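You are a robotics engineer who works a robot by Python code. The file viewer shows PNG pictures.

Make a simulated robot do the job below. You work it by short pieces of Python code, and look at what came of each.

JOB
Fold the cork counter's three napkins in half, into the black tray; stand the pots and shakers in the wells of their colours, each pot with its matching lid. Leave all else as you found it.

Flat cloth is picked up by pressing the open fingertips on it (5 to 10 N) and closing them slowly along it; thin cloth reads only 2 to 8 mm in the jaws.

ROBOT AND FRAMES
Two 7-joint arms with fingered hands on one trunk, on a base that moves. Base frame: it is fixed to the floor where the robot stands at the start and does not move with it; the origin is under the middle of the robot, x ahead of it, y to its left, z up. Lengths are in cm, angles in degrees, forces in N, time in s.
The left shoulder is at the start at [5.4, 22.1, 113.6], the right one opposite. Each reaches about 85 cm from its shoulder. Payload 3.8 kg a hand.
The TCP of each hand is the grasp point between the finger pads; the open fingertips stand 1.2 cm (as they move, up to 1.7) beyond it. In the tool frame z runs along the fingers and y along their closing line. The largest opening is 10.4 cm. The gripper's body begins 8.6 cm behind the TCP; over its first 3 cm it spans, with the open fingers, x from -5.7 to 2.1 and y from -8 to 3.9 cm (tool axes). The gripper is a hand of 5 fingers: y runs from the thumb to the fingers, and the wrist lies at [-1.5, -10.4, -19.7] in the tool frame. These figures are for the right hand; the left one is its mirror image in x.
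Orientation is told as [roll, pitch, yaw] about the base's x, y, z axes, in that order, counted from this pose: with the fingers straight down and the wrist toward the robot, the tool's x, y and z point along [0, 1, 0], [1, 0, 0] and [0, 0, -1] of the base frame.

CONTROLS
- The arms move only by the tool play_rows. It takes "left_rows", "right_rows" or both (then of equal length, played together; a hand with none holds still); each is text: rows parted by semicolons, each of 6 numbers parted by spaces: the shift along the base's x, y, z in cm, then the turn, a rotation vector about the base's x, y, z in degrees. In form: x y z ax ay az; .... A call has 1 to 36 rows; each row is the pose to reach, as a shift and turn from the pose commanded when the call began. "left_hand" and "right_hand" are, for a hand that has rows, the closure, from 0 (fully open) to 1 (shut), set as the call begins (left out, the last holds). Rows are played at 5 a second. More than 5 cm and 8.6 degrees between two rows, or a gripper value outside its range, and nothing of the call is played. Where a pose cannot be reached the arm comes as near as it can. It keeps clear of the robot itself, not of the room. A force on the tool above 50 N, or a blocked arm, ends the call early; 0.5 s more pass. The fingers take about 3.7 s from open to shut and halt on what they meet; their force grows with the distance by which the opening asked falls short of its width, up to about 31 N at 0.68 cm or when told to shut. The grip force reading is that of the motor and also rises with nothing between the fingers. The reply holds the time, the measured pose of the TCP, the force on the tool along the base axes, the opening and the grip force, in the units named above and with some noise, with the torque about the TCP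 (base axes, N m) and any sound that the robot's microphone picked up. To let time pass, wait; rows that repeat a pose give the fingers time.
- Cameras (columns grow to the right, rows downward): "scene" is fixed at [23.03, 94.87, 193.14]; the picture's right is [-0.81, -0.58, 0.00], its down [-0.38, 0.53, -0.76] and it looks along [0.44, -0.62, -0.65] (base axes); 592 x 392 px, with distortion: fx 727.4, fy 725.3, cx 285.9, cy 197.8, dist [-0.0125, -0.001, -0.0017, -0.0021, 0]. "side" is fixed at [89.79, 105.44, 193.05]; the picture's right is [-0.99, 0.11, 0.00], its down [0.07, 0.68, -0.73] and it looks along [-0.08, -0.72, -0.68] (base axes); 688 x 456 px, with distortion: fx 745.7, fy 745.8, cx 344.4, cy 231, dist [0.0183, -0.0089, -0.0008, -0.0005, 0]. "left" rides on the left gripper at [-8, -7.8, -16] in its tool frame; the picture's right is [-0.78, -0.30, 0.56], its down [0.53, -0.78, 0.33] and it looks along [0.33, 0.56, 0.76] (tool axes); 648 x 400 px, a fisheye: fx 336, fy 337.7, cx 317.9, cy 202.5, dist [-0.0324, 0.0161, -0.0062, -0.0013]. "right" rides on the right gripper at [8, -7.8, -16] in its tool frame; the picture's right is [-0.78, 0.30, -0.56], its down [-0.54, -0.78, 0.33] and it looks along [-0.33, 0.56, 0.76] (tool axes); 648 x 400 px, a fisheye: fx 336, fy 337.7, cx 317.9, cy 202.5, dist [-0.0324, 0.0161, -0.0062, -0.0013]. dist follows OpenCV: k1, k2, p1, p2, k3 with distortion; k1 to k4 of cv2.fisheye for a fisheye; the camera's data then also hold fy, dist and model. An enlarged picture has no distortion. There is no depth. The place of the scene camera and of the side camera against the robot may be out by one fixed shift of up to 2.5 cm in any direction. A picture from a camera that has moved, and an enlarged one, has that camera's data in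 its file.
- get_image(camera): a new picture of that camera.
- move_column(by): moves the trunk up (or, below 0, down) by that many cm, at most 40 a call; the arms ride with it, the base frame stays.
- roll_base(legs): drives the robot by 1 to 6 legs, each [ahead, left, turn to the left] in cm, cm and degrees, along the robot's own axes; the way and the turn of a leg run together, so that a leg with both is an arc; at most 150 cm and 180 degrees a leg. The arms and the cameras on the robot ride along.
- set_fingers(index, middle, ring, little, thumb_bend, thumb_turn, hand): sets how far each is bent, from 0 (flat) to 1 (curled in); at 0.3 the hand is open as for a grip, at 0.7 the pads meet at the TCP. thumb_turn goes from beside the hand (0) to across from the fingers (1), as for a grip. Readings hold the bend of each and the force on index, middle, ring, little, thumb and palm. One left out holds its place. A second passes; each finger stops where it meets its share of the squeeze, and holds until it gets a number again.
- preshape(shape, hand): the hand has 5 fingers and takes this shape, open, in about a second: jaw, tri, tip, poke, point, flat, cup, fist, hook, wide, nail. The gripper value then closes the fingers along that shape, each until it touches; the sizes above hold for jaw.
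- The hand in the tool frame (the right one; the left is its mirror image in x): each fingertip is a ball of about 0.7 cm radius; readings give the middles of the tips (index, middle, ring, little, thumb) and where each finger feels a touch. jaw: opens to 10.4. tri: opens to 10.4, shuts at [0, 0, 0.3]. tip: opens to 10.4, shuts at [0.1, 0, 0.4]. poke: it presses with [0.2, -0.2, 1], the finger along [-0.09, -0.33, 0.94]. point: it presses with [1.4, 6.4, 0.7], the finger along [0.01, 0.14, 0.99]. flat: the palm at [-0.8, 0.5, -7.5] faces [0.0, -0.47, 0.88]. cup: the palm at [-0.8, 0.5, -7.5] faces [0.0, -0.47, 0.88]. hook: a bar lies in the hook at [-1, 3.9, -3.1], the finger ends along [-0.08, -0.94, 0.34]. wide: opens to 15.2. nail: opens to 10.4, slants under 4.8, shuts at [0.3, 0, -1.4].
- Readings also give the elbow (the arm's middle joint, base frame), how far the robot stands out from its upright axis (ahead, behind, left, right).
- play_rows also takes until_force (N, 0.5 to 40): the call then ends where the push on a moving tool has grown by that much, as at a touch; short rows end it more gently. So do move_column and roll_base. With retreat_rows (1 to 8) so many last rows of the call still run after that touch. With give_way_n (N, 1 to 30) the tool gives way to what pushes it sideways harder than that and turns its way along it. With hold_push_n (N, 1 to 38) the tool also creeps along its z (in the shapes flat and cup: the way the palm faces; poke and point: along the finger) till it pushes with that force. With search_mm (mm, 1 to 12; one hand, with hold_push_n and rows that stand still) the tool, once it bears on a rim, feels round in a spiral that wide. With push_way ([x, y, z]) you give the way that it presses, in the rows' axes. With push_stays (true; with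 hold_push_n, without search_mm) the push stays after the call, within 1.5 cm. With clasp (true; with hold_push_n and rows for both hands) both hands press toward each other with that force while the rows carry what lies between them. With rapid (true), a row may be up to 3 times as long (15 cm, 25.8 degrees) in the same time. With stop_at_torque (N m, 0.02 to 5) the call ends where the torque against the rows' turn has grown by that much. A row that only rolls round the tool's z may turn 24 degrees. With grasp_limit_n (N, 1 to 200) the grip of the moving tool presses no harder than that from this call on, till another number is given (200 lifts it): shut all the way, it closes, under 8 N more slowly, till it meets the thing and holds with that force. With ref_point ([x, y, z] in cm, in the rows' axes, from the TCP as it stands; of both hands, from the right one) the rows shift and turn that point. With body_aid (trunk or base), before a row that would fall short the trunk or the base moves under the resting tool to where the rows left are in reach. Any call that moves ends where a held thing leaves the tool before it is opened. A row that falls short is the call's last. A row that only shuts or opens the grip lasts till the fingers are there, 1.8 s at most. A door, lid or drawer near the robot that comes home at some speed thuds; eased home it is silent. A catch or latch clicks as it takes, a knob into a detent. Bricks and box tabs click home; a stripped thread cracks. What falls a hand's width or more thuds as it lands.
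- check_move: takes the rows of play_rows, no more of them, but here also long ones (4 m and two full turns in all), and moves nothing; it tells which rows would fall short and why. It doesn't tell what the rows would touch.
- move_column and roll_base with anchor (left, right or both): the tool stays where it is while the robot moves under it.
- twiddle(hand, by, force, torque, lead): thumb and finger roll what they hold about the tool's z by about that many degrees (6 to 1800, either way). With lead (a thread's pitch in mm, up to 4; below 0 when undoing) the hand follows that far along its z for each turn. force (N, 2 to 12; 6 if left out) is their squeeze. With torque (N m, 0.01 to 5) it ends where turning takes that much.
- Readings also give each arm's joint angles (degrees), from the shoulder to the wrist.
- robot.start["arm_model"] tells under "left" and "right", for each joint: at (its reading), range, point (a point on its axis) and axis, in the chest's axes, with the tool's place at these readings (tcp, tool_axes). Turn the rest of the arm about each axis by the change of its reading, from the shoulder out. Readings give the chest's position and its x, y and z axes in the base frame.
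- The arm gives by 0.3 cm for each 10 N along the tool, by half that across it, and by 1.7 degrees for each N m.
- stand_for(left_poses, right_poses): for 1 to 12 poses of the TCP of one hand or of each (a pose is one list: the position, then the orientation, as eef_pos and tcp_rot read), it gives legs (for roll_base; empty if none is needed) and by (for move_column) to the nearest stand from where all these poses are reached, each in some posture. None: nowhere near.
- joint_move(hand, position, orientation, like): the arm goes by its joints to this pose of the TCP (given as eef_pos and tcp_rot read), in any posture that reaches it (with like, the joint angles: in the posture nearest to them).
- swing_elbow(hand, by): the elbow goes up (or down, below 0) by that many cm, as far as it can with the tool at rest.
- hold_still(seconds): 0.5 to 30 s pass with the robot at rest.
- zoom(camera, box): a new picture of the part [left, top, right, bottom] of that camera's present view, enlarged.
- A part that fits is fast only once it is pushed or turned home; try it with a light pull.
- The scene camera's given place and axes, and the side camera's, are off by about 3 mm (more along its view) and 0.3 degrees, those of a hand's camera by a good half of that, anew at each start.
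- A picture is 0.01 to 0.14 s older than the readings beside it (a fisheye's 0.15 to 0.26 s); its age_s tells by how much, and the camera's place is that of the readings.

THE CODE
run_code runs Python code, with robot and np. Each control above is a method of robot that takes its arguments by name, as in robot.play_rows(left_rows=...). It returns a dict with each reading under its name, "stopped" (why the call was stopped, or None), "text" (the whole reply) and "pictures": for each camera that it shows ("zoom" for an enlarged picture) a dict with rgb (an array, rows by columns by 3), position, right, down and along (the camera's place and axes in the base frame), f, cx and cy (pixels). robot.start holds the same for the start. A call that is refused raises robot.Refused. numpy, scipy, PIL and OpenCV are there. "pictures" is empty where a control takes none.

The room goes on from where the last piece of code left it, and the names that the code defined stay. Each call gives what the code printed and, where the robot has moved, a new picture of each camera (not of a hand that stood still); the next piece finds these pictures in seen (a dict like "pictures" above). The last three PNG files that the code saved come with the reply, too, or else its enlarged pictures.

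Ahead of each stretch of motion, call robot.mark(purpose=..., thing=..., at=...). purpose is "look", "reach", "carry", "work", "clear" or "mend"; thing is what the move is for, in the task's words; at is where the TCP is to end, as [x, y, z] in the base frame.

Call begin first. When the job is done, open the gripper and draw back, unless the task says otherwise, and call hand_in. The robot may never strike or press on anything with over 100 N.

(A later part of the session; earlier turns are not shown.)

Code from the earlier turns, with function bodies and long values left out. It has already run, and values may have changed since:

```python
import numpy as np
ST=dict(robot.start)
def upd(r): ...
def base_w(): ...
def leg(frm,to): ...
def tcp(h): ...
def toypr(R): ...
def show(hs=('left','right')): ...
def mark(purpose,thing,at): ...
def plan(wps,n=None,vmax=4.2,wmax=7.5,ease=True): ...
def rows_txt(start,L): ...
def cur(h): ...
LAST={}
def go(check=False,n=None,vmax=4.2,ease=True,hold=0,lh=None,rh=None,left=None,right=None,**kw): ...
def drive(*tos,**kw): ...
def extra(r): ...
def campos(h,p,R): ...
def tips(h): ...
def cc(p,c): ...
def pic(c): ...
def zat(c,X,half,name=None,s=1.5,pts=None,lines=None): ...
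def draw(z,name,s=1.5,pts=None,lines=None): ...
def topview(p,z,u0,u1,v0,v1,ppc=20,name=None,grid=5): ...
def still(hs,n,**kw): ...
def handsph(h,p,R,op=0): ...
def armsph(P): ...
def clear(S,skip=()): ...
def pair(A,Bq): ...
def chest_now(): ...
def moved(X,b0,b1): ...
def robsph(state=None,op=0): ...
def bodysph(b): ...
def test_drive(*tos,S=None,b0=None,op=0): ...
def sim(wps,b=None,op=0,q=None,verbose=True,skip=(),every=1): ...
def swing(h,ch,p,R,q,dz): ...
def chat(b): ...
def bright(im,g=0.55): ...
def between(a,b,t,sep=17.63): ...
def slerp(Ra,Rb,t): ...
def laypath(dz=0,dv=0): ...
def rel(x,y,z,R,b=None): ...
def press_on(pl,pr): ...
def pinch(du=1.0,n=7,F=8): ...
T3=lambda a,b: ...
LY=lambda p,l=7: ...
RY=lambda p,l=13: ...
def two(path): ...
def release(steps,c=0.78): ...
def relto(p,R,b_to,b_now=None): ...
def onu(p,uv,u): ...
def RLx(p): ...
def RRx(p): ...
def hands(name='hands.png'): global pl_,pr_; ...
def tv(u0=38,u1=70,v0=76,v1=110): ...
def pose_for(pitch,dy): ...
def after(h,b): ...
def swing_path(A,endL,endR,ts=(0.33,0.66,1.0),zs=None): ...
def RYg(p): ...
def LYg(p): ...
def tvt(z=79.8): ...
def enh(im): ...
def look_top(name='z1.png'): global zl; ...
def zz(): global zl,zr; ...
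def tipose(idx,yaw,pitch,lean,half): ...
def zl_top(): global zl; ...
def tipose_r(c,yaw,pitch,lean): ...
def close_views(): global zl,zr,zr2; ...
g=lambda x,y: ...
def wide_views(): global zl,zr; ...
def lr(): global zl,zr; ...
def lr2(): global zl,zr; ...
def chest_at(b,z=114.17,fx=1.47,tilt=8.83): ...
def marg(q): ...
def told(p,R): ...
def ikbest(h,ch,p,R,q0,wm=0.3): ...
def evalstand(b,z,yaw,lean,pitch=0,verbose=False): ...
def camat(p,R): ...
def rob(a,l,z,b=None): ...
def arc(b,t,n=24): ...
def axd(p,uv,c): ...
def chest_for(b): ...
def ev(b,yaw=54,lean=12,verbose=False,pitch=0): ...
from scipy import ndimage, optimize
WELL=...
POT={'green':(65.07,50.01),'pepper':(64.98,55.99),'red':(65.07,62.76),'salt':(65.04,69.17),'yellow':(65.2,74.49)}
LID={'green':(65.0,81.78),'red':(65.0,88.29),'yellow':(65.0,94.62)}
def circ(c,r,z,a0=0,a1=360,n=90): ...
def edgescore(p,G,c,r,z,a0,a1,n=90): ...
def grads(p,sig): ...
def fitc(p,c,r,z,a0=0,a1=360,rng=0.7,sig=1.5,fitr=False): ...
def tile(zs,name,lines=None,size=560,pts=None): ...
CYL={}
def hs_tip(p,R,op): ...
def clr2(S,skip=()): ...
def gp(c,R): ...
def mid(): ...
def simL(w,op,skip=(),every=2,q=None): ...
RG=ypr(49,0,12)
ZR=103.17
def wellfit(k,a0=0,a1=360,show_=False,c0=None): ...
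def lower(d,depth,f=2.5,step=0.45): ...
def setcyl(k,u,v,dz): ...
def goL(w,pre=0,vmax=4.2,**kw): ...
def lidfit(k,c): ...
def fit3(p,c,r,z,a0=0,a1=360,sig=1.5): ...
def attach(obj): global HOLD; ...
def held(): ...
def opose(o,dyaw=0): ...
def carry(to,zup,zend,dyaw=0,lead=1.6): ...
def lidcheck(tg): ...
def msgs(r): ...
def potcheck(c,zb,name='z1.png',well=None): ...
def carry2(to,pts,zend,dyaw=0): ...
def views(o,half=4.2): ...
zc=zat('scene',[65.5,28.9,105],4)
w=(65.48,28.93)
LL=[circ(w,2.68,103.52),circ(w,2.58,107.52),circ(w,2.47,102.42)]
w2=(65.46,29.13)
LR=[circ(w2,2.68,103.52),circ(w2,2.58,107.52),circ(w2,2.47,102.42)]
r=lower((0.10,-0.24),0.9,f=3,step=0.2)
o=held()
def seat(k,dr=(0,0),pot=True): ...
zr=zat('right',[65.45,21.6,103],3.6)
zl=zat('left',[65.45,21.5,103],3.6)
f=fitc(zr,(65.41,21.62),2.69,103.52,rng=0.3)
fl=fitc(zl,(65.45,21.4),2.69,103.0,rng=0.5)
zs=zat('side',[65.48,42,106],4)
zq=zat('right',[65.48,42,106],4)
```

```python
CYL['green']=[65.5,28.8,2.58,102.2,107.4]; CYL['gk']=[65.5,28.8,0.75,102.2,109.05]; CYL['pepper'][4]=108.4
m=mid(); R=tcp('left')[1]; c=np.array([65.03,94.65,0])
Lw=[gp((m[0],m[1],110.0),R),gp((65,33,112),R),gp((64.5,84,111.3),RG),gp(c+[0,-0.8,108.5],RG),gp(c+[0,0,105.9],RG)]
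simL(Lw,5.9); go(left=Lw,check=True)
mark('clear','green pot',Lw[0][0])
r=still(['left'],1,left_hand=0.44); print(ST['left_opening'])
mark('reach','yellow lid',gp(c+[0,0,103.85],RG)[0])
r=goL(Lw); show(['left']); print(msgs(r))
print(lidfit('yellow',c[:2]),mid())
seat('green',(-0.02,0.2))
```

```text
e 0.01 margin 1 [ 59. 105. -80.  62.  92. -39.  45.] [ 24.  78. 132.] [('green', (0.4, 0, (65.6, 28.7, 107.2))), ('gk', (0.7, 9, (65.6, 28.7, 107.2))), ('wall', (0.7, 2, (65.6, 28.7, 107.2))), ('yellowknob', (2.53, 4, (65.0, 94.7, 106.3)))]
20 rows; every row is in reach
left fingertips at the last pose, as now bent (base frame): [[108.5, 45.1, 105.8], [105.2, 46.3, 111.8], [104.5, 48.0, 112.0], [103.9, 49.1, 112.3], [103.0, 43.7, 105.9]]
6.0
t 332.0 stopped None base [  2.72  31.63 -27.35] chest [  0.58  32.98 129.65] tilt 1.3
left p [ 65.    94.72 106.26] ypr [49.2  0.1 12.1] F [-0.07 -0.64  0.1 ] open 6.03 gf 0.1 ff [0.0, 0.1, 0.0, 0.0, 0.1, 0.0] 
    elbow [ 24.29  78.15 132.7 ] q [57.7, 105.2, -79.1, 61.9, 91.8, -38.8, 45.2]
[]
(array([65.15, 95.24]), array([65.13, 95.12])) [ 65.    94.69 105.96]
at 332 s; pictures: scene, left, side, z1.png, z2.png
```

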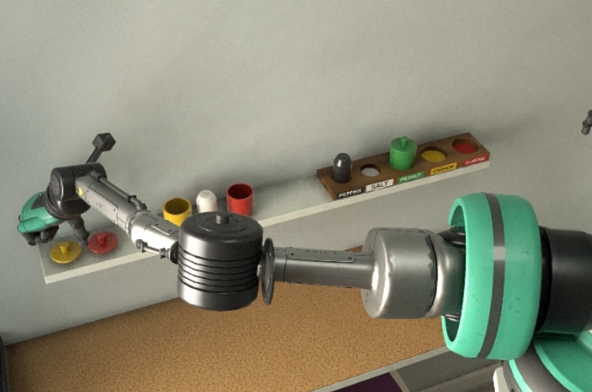

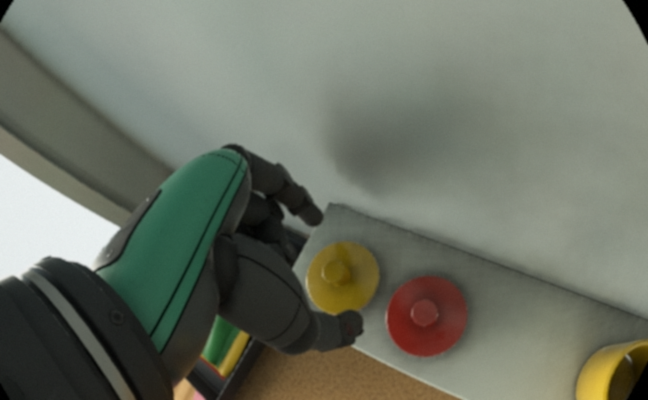

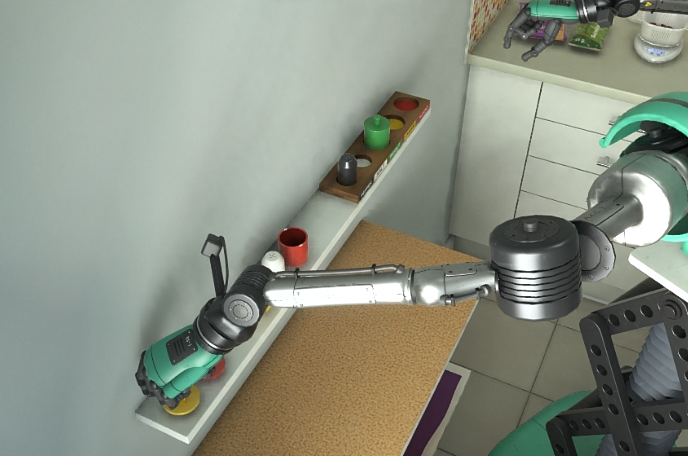

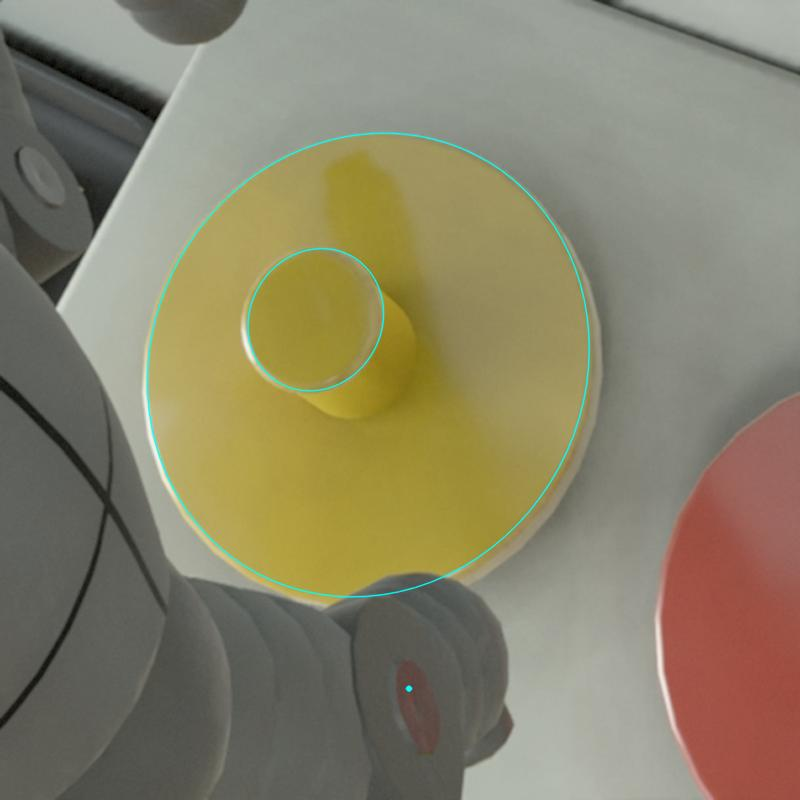

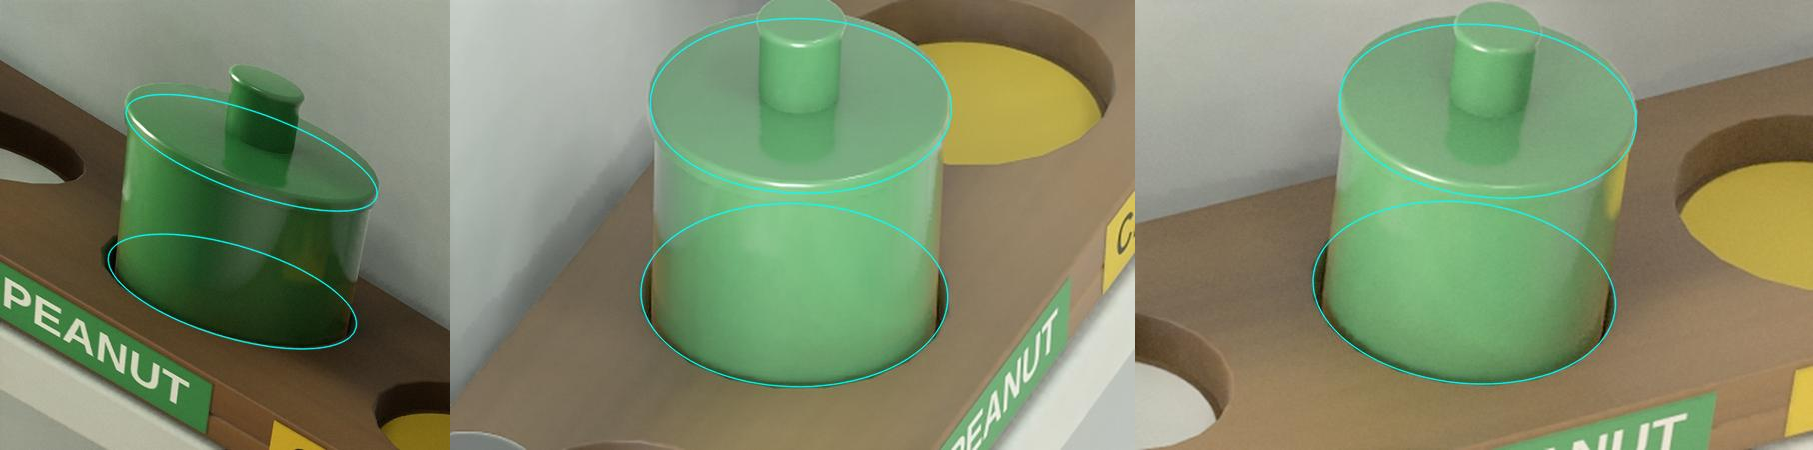

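```python
def lid3(c,zg=102.7):
    z=zat('left',[c[0],c[1],103],4); G=grads(z,1.5); best=(-1,)
    o=z['position']
    # outer silhouette: upper edge on the far side, lower edge on the near side
    def sc(x):
        az=np.degrees(np.arctan2(o[1]-x[1],o[0]-x[0]))
        return edgescore(z,G,x[:2],2.58,x[2]-0.06,az+95,az+250,70)+0.6*edgescore(z,G,x[:2],2.58,x[2]-0.33,az-30,az+85,50)
    for dz in np.arange(-0.7,0.71,0.1):
        c2=o[:2]+(np.array(c)-o[:2])*(zg+dz-o[2])/(zg-o[2])
        for du in np.arange(-0.3,0.31,0.06):
            for dv in np.arange(-0.3,0.31,0.06):
                x=np.r_[c2+[du,dv],zg+dz]; s=sc(x)
                if s>best[0]: best=(s,x)
    x=optimize.minimize(lambda x:-sc(x),best[1],method='Nelder-Mead',options=dict(initial_simplex=np.vstack([best[1],best[1]+0.04*np.eye(3)]))).x
    tile([z],'z1.png',[[circ(x,2.58,x[2]-0.06),circ(x,2.58,x[2]-0.33),circ(x,0.755,x[2]+1.58)]],900); return x
x=lid3((65.1,95.08)); print(x)
print(fit3(zat('left',[65,88.5,103],4),(65.1,88.55),2.58,102.7))
zc=zat('scene',[65,94.6,104.5],4.5); tile([zc],'z2.png',[[circ(LID['yellow'],2.58,102.83)]],600,pts=[tips('left')[[0,4]]])
```

```text
[ 65.06  94.99 102.98]
[ 65.11  88.7  102.51]
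at 332 s; pictures: z1.png, z2.png
```

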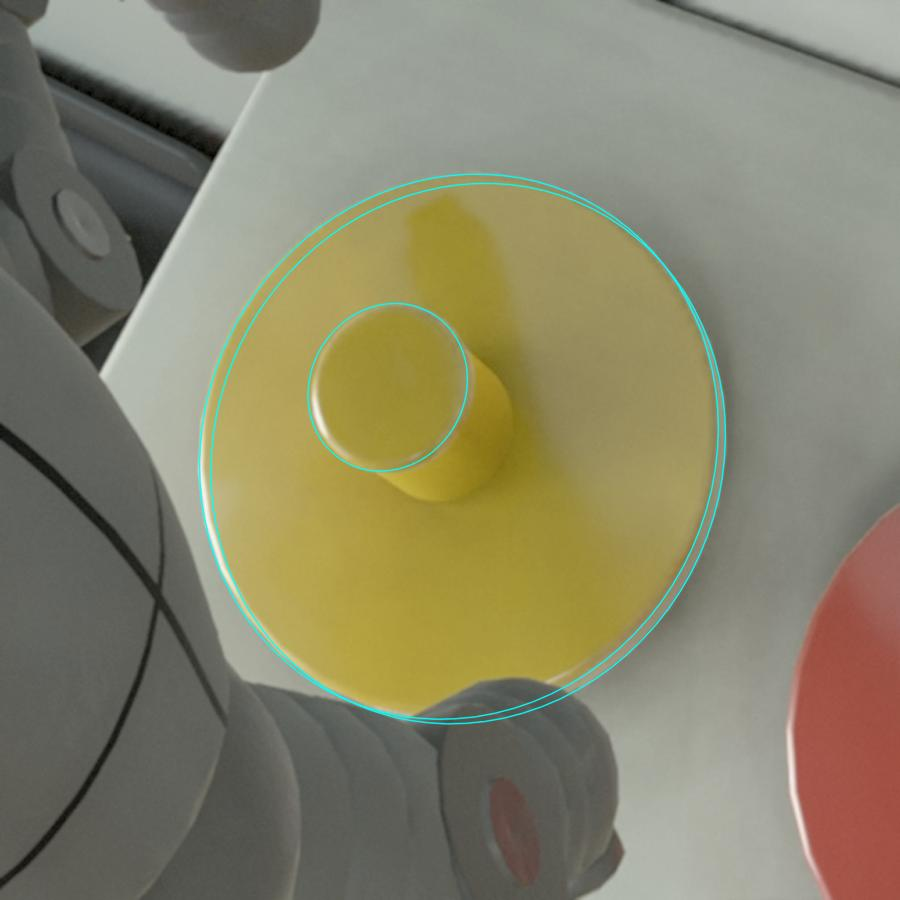

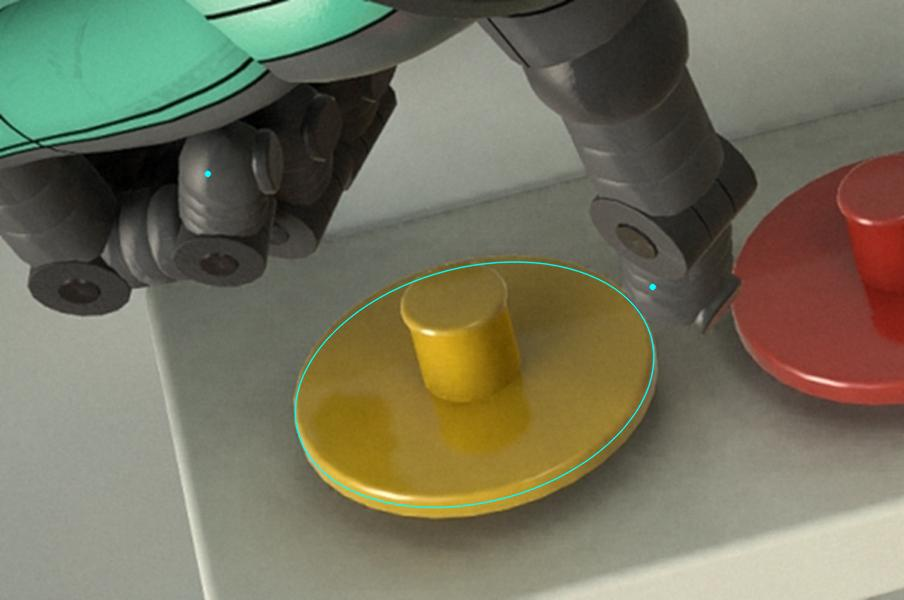

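```python
r=go(left=[((64.94,95.07,104.47),RG)],n=6,lh=0.74,until_force=2.5); print(r['stopped'],tcp('left')[0],ST['left_opening'],ST['left_finger forces'])
assert not r['stopped']
r=still(['left'],1,left_hand=1,grasp_limit_n=12); show(['left']); print(mid(),r.get('left_touch'))
c=np.array([65.08,95.08]); z=zat('left',[c[0],c[1],103],4); f1=fitc(z,c,2.58,102.78,-140,60,rng=0.3); f2=fitc(z,c,0.75,104.46,rng=0.3); print(f1,f2)
tile([z],'z1.png',[[circ(f1,2.58,102.78),circ(f2,0.75,104.46)]],700)
zc=zat('scene',[65,94.6,104],4.5); tile([zc],'z2.png',None,500)
```

```text
None [ 64.99  95.08 104.45] 2.67 [0.0, 0.0, 0.0, 0.0, 0.0, 0.0]
t 335.1 stopped None base [  2.72  31.64 -27.35] chest [  0.58  32.96 129.65] tilt 1.3
left p [ 64.98  95.09 104.49] ypr [49.2  0.2 12. ] F [-0.14 -0.33  0.  ] open 1.13 gf 11.7 ff [11.0, 0.1, 0.0, 0.0, 11.2, 0.0] 
    elbow [ 24.82  78.04 132.21] q [57.3, 103.8, -81.8, 60.2, 93.6, -36.1, 44.6]
[ 65.12  95.04 104.23] [[-0.16, 0.81, 0.37], None, None, None, [-0.06, -0.68, 0.28]]
[65.2  95.15] [65.26 95.09]
at 335 s; pictures: scene, left, side, z1.png, z2.png
```

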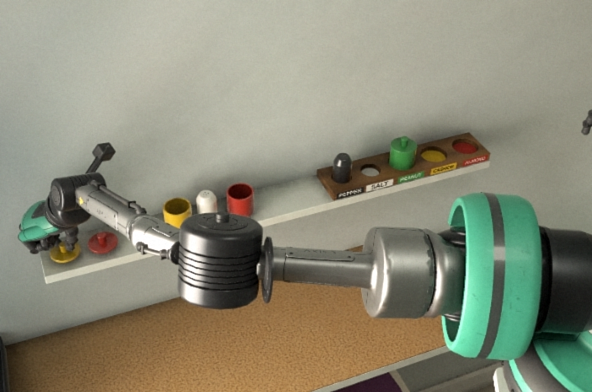

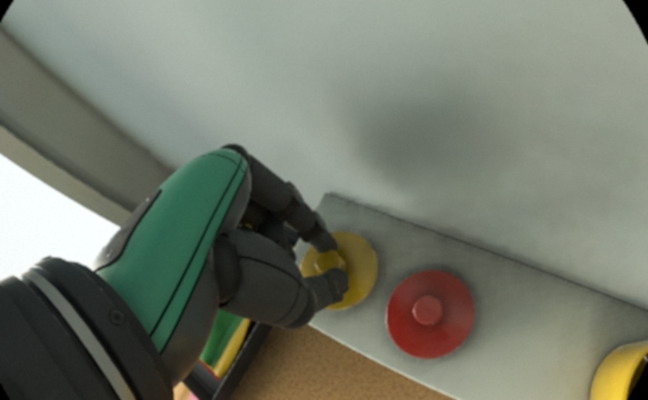

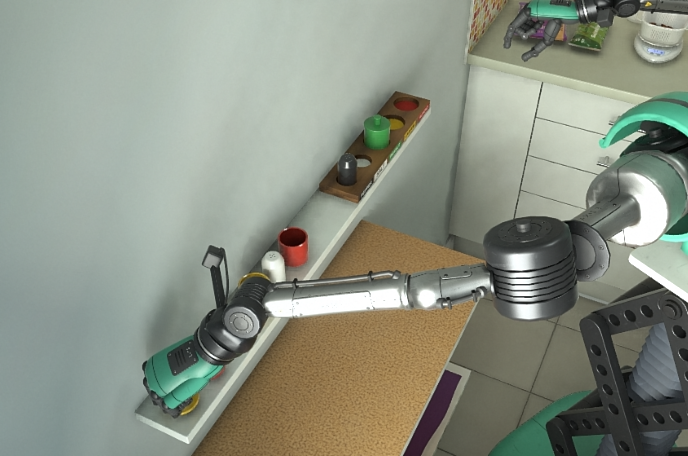

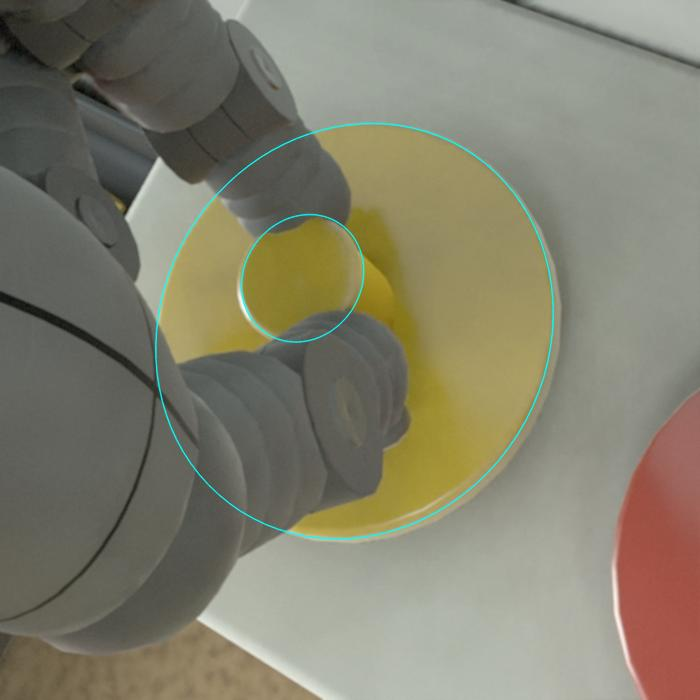

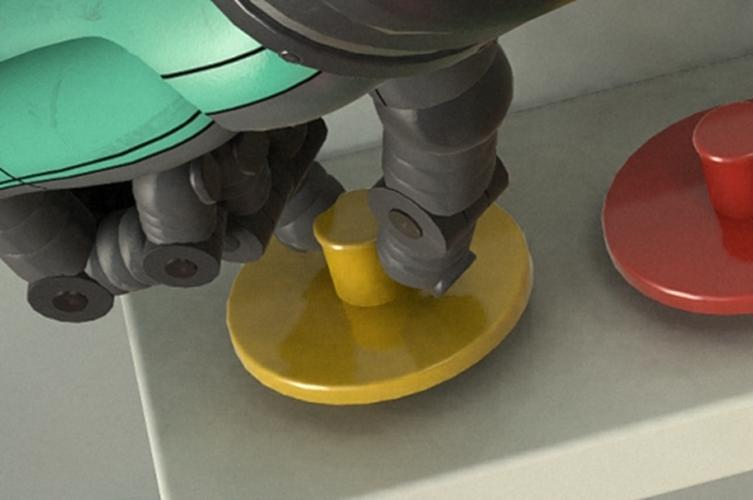

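```python
attach((65.22,95.12,101.72))
for k in('yellowlid','yellowknob'): CYL.pop(k,None)
tg=(65.26,74.56)
Lw=[opose(p) for p in[(65.22,95.1,103.6),(65.22,92.5,106.3),(65.25,81,107.9),(65.26,76,107.9),(tg[0],tg[1],107.25)]]
simL(Lw,1.1)
mark('carry','yellow lid',opose((*tg,105.5))[0])
r=goL(Lw,vmax=3.4); show(['left']); o=held(); print(o,msgs(r))
def lidcheck(tg,true):
    o=held(); z=zat('left',o+[0,0,0],4.5)
    tile([z],'z1.png',[[circ(o,2.58,o[2]+1.05),circ(o,0.75,o[2]+2.73),circ(tg,2.47,106.18,-170,20),circ(tg,2.47,101.4,-150,-10)]],800)
    L=[circ(true,2.47,106.58,90,330),circ(true,2.58,o[2]+1.05+0.35)]
    tile([zat(c_,o+[0,0,0],4) for c_ in('scene','side')],'z2.png',[L,L],520)
lidcheck(tg,POT['yellow'])
```

```text
e 0.01 margin 34 [ 53. 110. -64. 101.  64. -58.  87.] [ 23.  78. 135.] [('wall', (1.9, 2, (65.0, 95.1, 105.2))), ('yellow', (2.72, 0, (65.0, 74.5, 110.0))), ('salt', (2.75, 4, (65.0, 74.5, 110.0))), ('redlid', (3.39, 4, (65.0, 95.1, 105.2)))]
t 337.6 stopped None base [  2.72  31.63 -27.35] chest [  0.62  32.95 129.56] tilt 1.3
left p [ 65.03  74.58 110.06] ypr [49.3  0.3 11.9] F [-0.31 -0.08 -0.7 ] open 0.99 gf 11.7 ff [10.7, 0.1, 0.1, 0.0, 10.7, 0.0] 
    elbow [ 22.6   78.39 135.09] q [54.4, 110.3, -64.5, 100.8, 63.8, -58.7, 87.0]
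[ 65.27  74.62 107.29] []
at 338 s; pictures: scene, left, side, z1.png, z2.png
```

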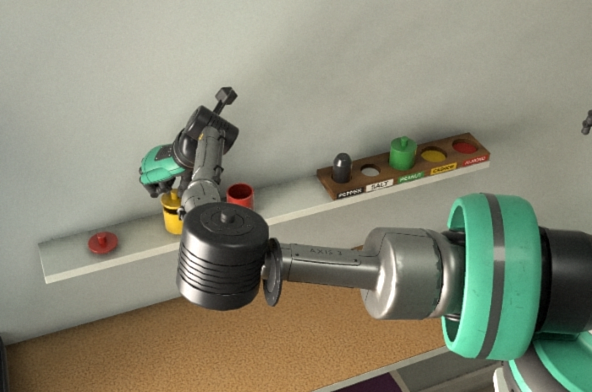

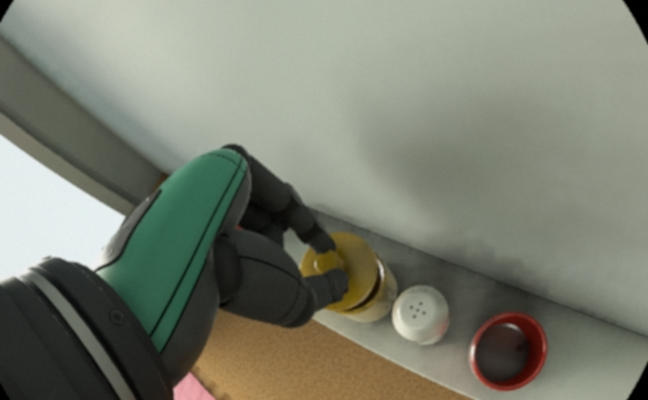

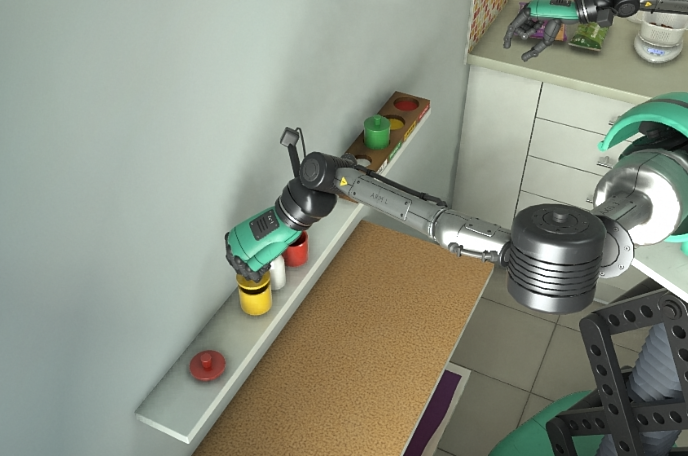

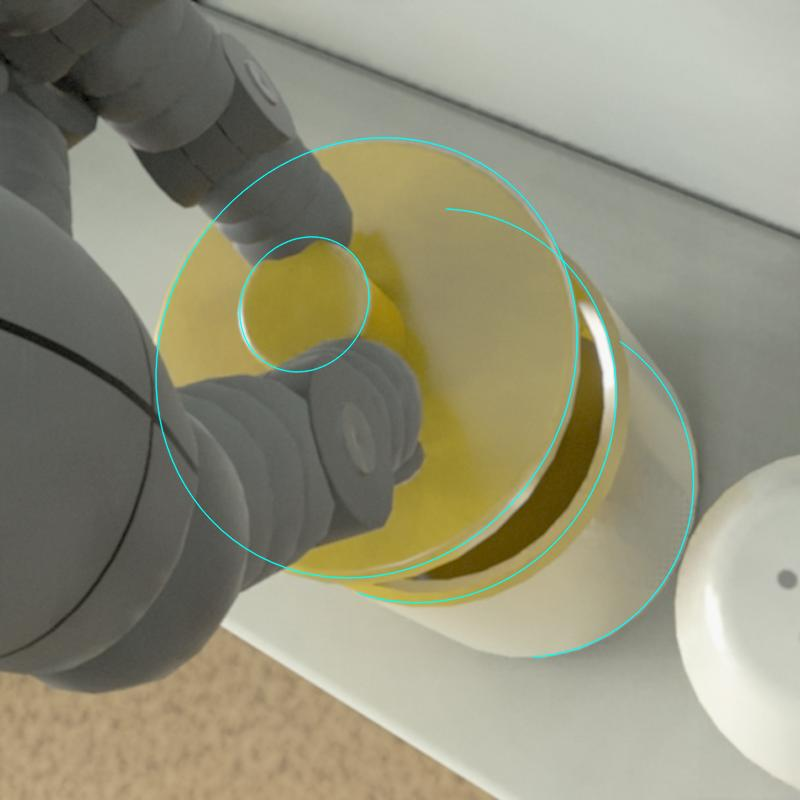

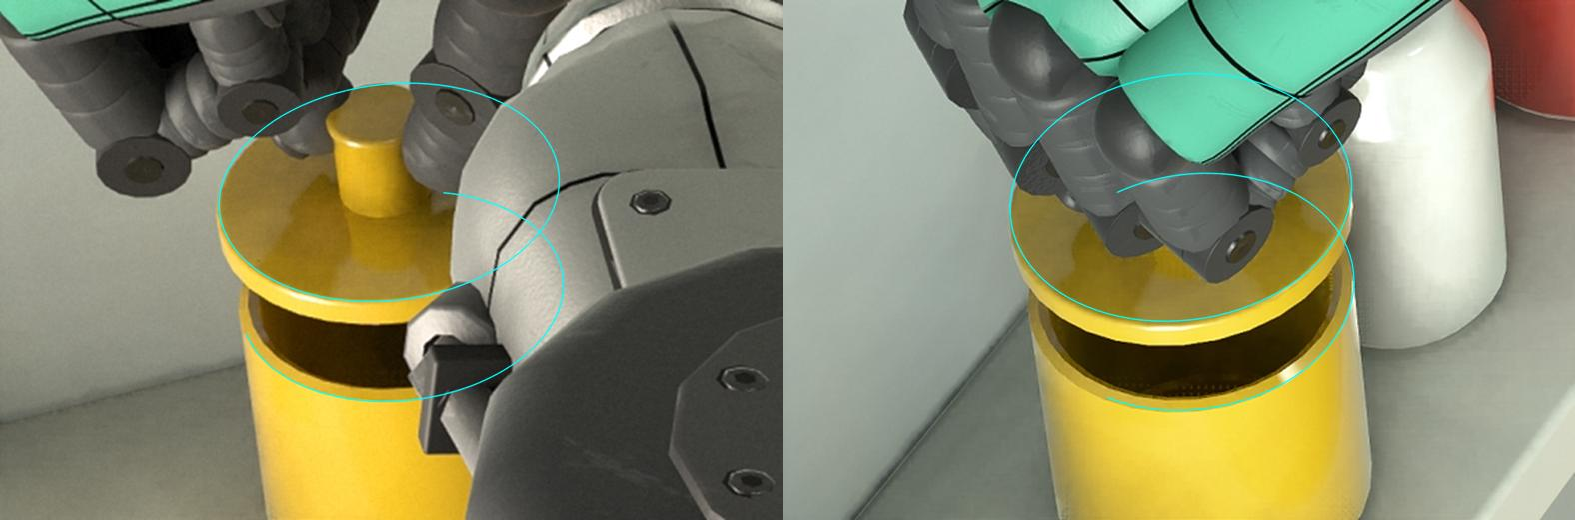

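```python
r=lower((0,-0.06),2.5,f=4); show(['left']); o=held(); print(o,msgs(r))
tile([zat(c_,o+[0,0,0],4) for c_ in('scene','side')],'z2.png',None,520)
```

```text
t 339.4 stopped stopped in row 6 (left hand): the force on the tool changed by as much as was asked; the commanded pose now lies on the row's line, as far along as the tool got base [  2.72  31.64 -27.35] chest [  0.6   32.95 129.56] tilt 1.3
left p [ 65.07  74.43 108.32] ypr [49.3  0.2 12. ] F [-0.28 -0.3   0.5 ] open 1.07 gf 11.1 ff [11.3, 0.1, 0.1, 0.1, 11.0, 0.0] 
    elbow [ 23.02  78.3  134.91] q [53.4, 109.5, -66.2, 100.7, 62.3, -56.8, 89.0]
[ 65.31  74.46 105.55] ["stopped in row 6 (left hand): the force on the tool changed by as much as was asked; the commanded pose now lies on the row's line, as far along as the tool got"]
at 339 s; pictures: scene, left, side, z2.png
```

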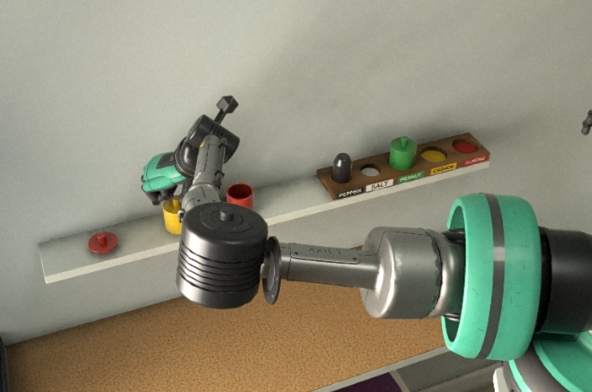

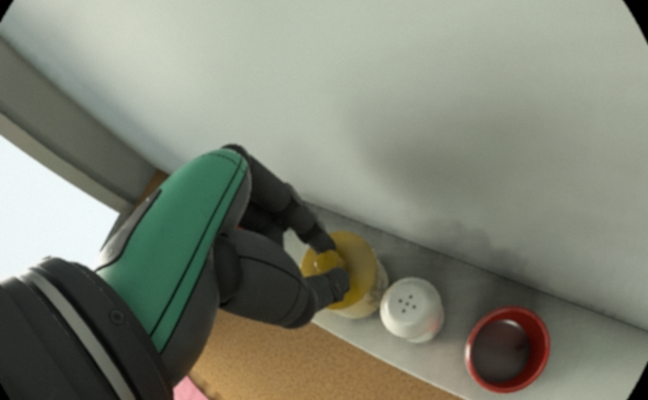

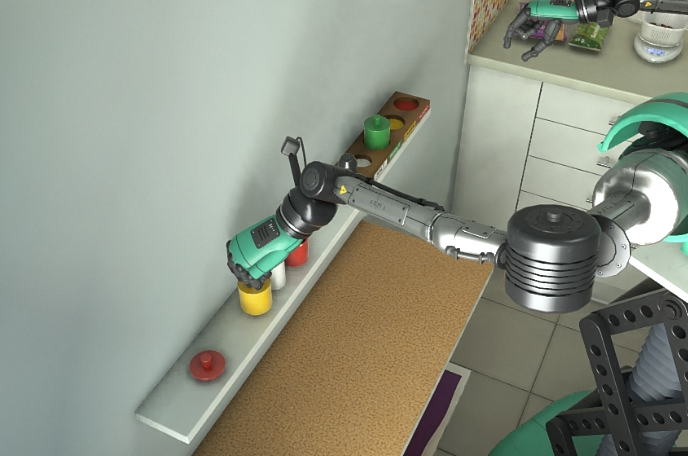

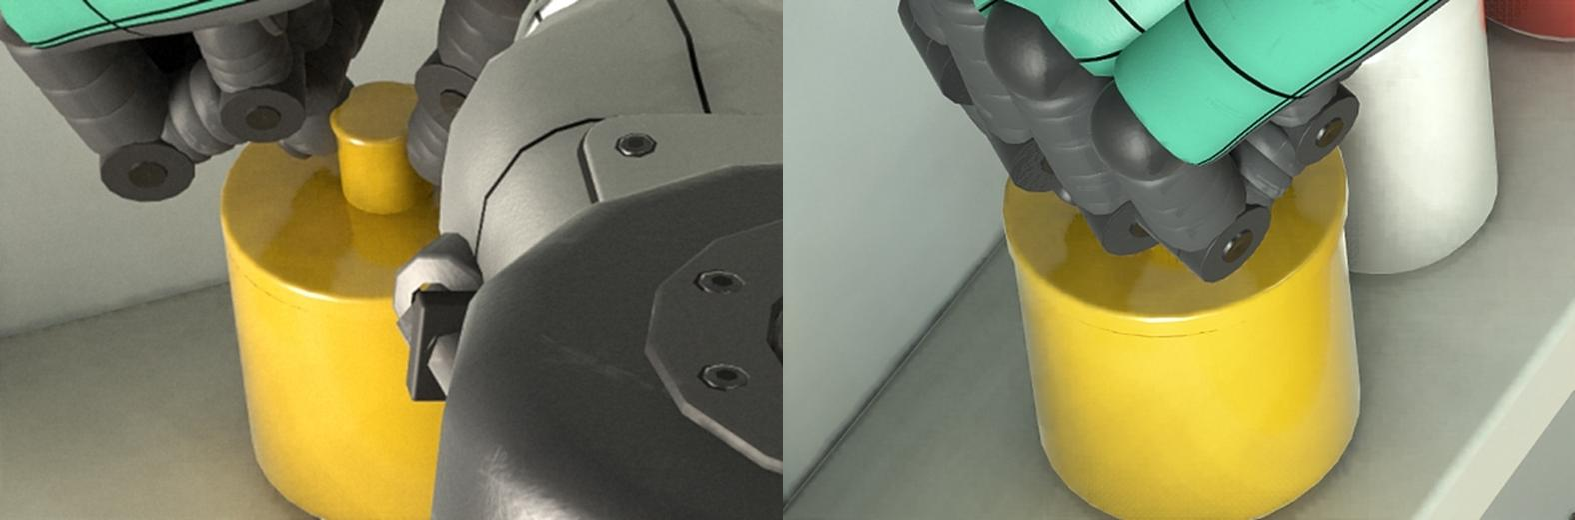

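```python
p,R=tcp('left')
mark('reach','yellow pot',(65.13,74.5,105.82))
r=still(['left'],1,left_hand=0.435); print(ST['left_opening'],msgs(r))
if ST['left_opening']<5.7: r=still(['left'],1); print(ST['left_opening'])
p,R=tcp('left'); print(clr2(hs_tip((65.13,74.5,105.82),R,5.9),('yellow',)))
r=lower((65.13-p[0],74.5-p[1]),p[2]-105.82,f=3,step=0.6); print(r['stopped'],mid())
assert not r['stopped']
r=still(['left'],1,left_hand=1,grasp_limit_n=14); show(['left']); print(mid(),r.get('left_touch'))
f=potcheck((65.26,74.53),101.45)
```

```text
6.0 []
[(1.0, 'salt', 4), (1.0, 'wall', 2), (5.95, 'red', 5)]
None [ 65.21  74.4  105.53]
t 344.3 stopped None base [  2.72  31.63 -27.35] chest [  0.61  32.96 129.56] tilt 1.3
left p [ 65.17  74.55 105.79] ypr [49.2  0.1 12. ] F [-0.11 -0.19 -0.1 ] open 4.29 gf 14.1 ff [13.2, 0.0, 0.1, 0.0, 13.2, 0.0] 
    elbow [ 23.62  78.09 134.4 ] q [52.1, 108.2, -68.6, 99.8, 60.1, -53.8, 91.6]
[ 65.04  74.35 105.42] [[0.11, 2.33, 0.32], None, None, None, [-0.13, -2.66, 0.31]]
disc [65.17 74.55] knob [65.18 74.45]
at 344 s; pictures: scene, left, side, z1.png
```

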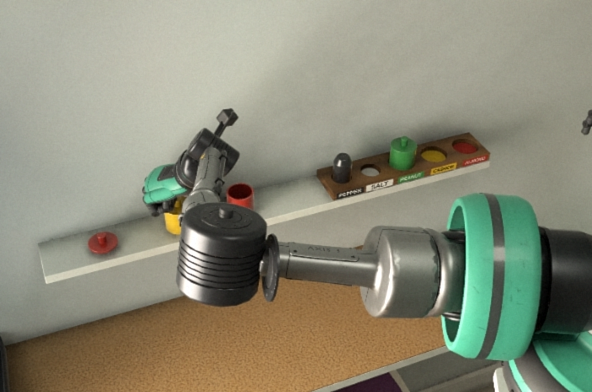

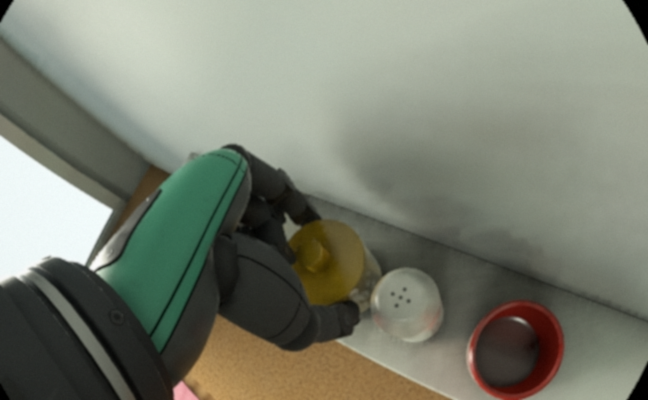

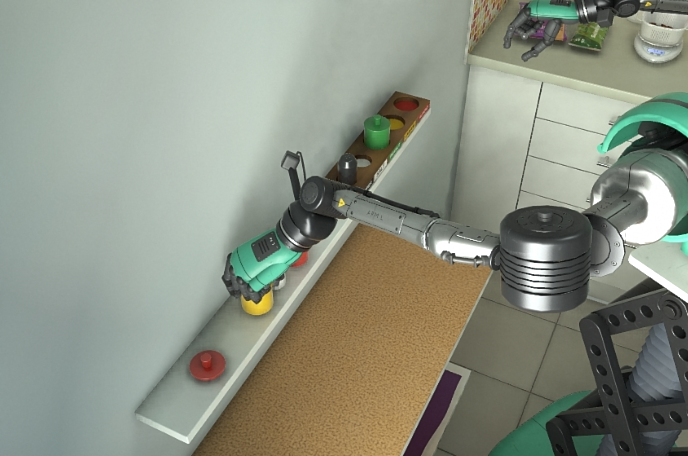

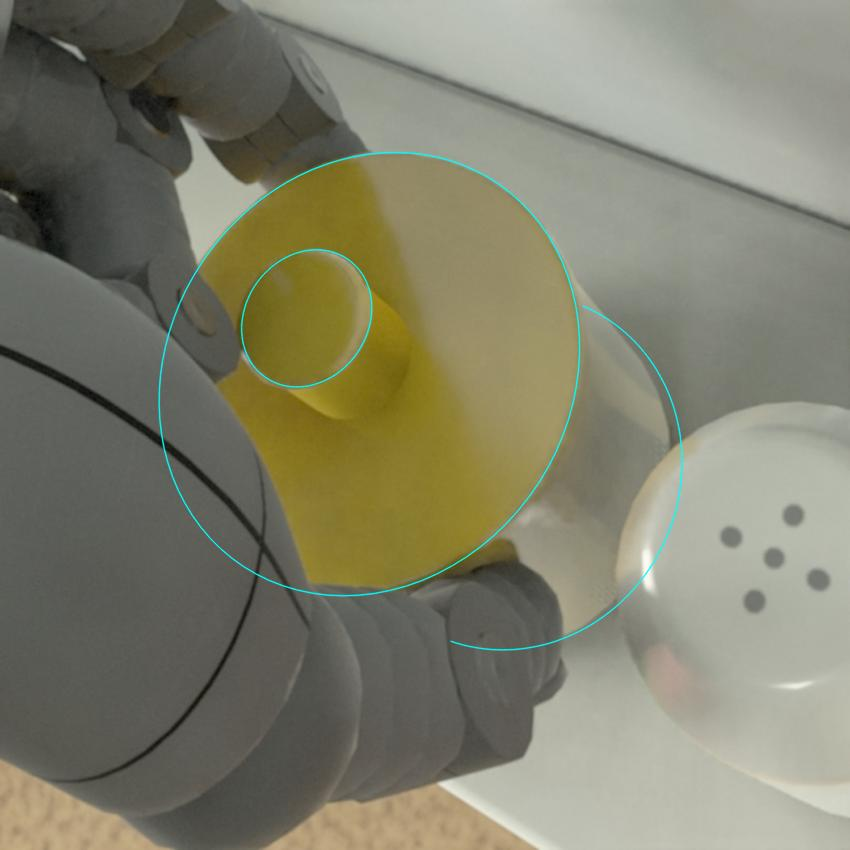

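```python
attach((65.17,74.56,101.45)); tg=(65.64,21.36)
Lw=[opose(p) for p in[(65.17,74.6,104.5),(65.15,74.5,107.6),(65.0,71.5,109.6),(65.0,45,110.2),(65.2,31,110.7),(65.5,24.2,110.5),(tg[0],tg[1]+0.2,108.0),(tg[0],tg[1],106),(tg[0],tg[1],ZR+0.5)]]
simL(Lw,4.3,skip=('yellow',)); go(left=Lw,check=True,vmax=3.6)
print(np.array([p+R@HOLD[0] for p,R in LAST['left']]).round(1).tolist())
```

```text
e 0.00 margin 1 [  76.   26.  -71.   76.   35. -107.  118.] [ 43.  48. 123.] [('wall', (0.7, 2, (65.6, 21.7, 112.7))), ('salt', (1.15, 5, (65.1, 74.5, 106.5))), ('gk', (2.22, 14, (65.6, 21.4, 108.0))), ('green', (2.45, 0, (65.6, 21.4, 108.0)))]
21 rows; every row is in reach
left fingertips at the last pose, as now bent (base frame): [[69.4, -16.7, 107.6], [65.9, -15.8, 113.0], [65.1, -14.2, 113.4], [64.7, -13.1, 113.7], [63.9, -18.5, 107.7]]
[[65.2, 74.6, 103.0], [65.2, 74.6, 105.7], [65.1, 73.8, 108.6], [65.0, 70.5, 109.7], [65.0, 67.4, 109.8], [65.0, 64.2, 109.9], [65.0, 60.8, 110.0], [65.0, 57.4, 110.0], [65.0, 53.9, 110.0], [65.0, 50.5, 110.1], [65.0, 47.1, 110.1], [65.0, 43.7, 110.2], [65.0, 40.4, 110.4], [65.1, 37.0, 110.5], [65.1, 33.7, 110.7], [65.2, 30.4, 110.7], [65.4, 26.9, 110.6], [65.5, 23.8, 110.4], [65.6, 21.5, 107.8], [65.6, 21.4, 105.2], [65.6, 21.4, 103.7]]
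at 344 s; pictures: scene, side
```

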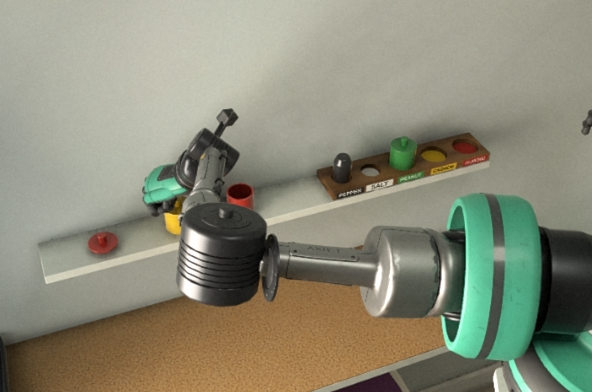

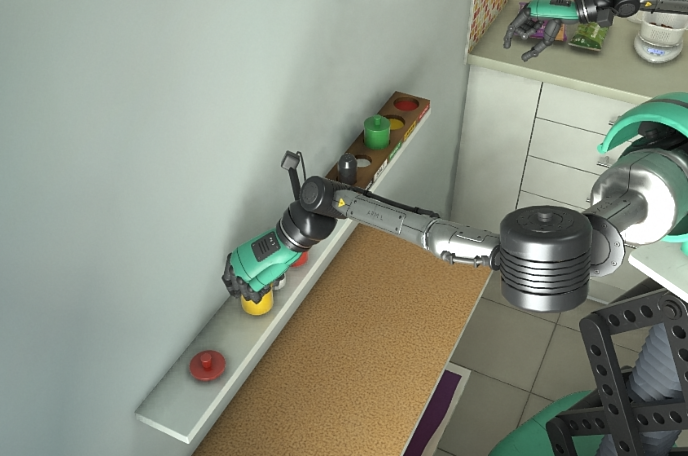

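```python
P=[(65.17,74.6,104.5),(65.15,74.5,107.8),(65.0,71.5,109.8),(65.0,45,110.3),(65.2,31,110.8),(65.5,24.2,110.6),(tg[0],tg[1]+0.2,108.0),(tg[0],tg[1],106),(tg[0],tg[1],ZR+0.4)]
Lw=[opose(p,d) for p,d in zip(P,[0,0,0,1.5,3,3,3,3,3])]
mark('carry','yellow pot',opose((*tg,102.1),3)[0])
r=goL(Lw,vmax=3.6); show(['left']); o=held(); print(o,msgs(r))
def hover(k,zb,rad=2.47,dr=(0,0)):
    w=WELL[k]; X=[w[0],w[1],105.5]; zs=[zat(c_,X,4) for c_ in('right','side','scene')]
    def Ls(w_): return [circ(w_,w[2],103.52),circ(w_,rad,zb+0.2)]
    tile(zs,'z2.png',[Ls(np.array(w[:2])+dr),Ls(w),Ls(w)],480); return zs
zs=hover('yellow',o[2]+0.55,dr=(-0.09,0.1))
f=potcheck(o[:2],o[2],well=(65.55,21.35))
```

```text
t 349.0 stopped None base [  2.72  31.64 -27.35] chest [  0.59  32.96 129.67] tilt 1.3
left p [ 65.64  21.43 107.83] ypr [52.1  0.2 11.9] F [-0.14 -0.33 -0.8 ] open 4.26 gf 14.0 ff [13.0, 0.1, 0.0, 0.0, 13.1, 0.0] 
    elbow [ 42.85  47.06 123.69] q [77.3, 25.1, -73.0, 74.1, 36.6, -108.0, 121.2]
[ 65.64  21.44 103.49] []
disc [65.69 21.48] knob [65.66 21.35]
at 349 s; pictures: scene, left, side, z2.png, z1.png
```

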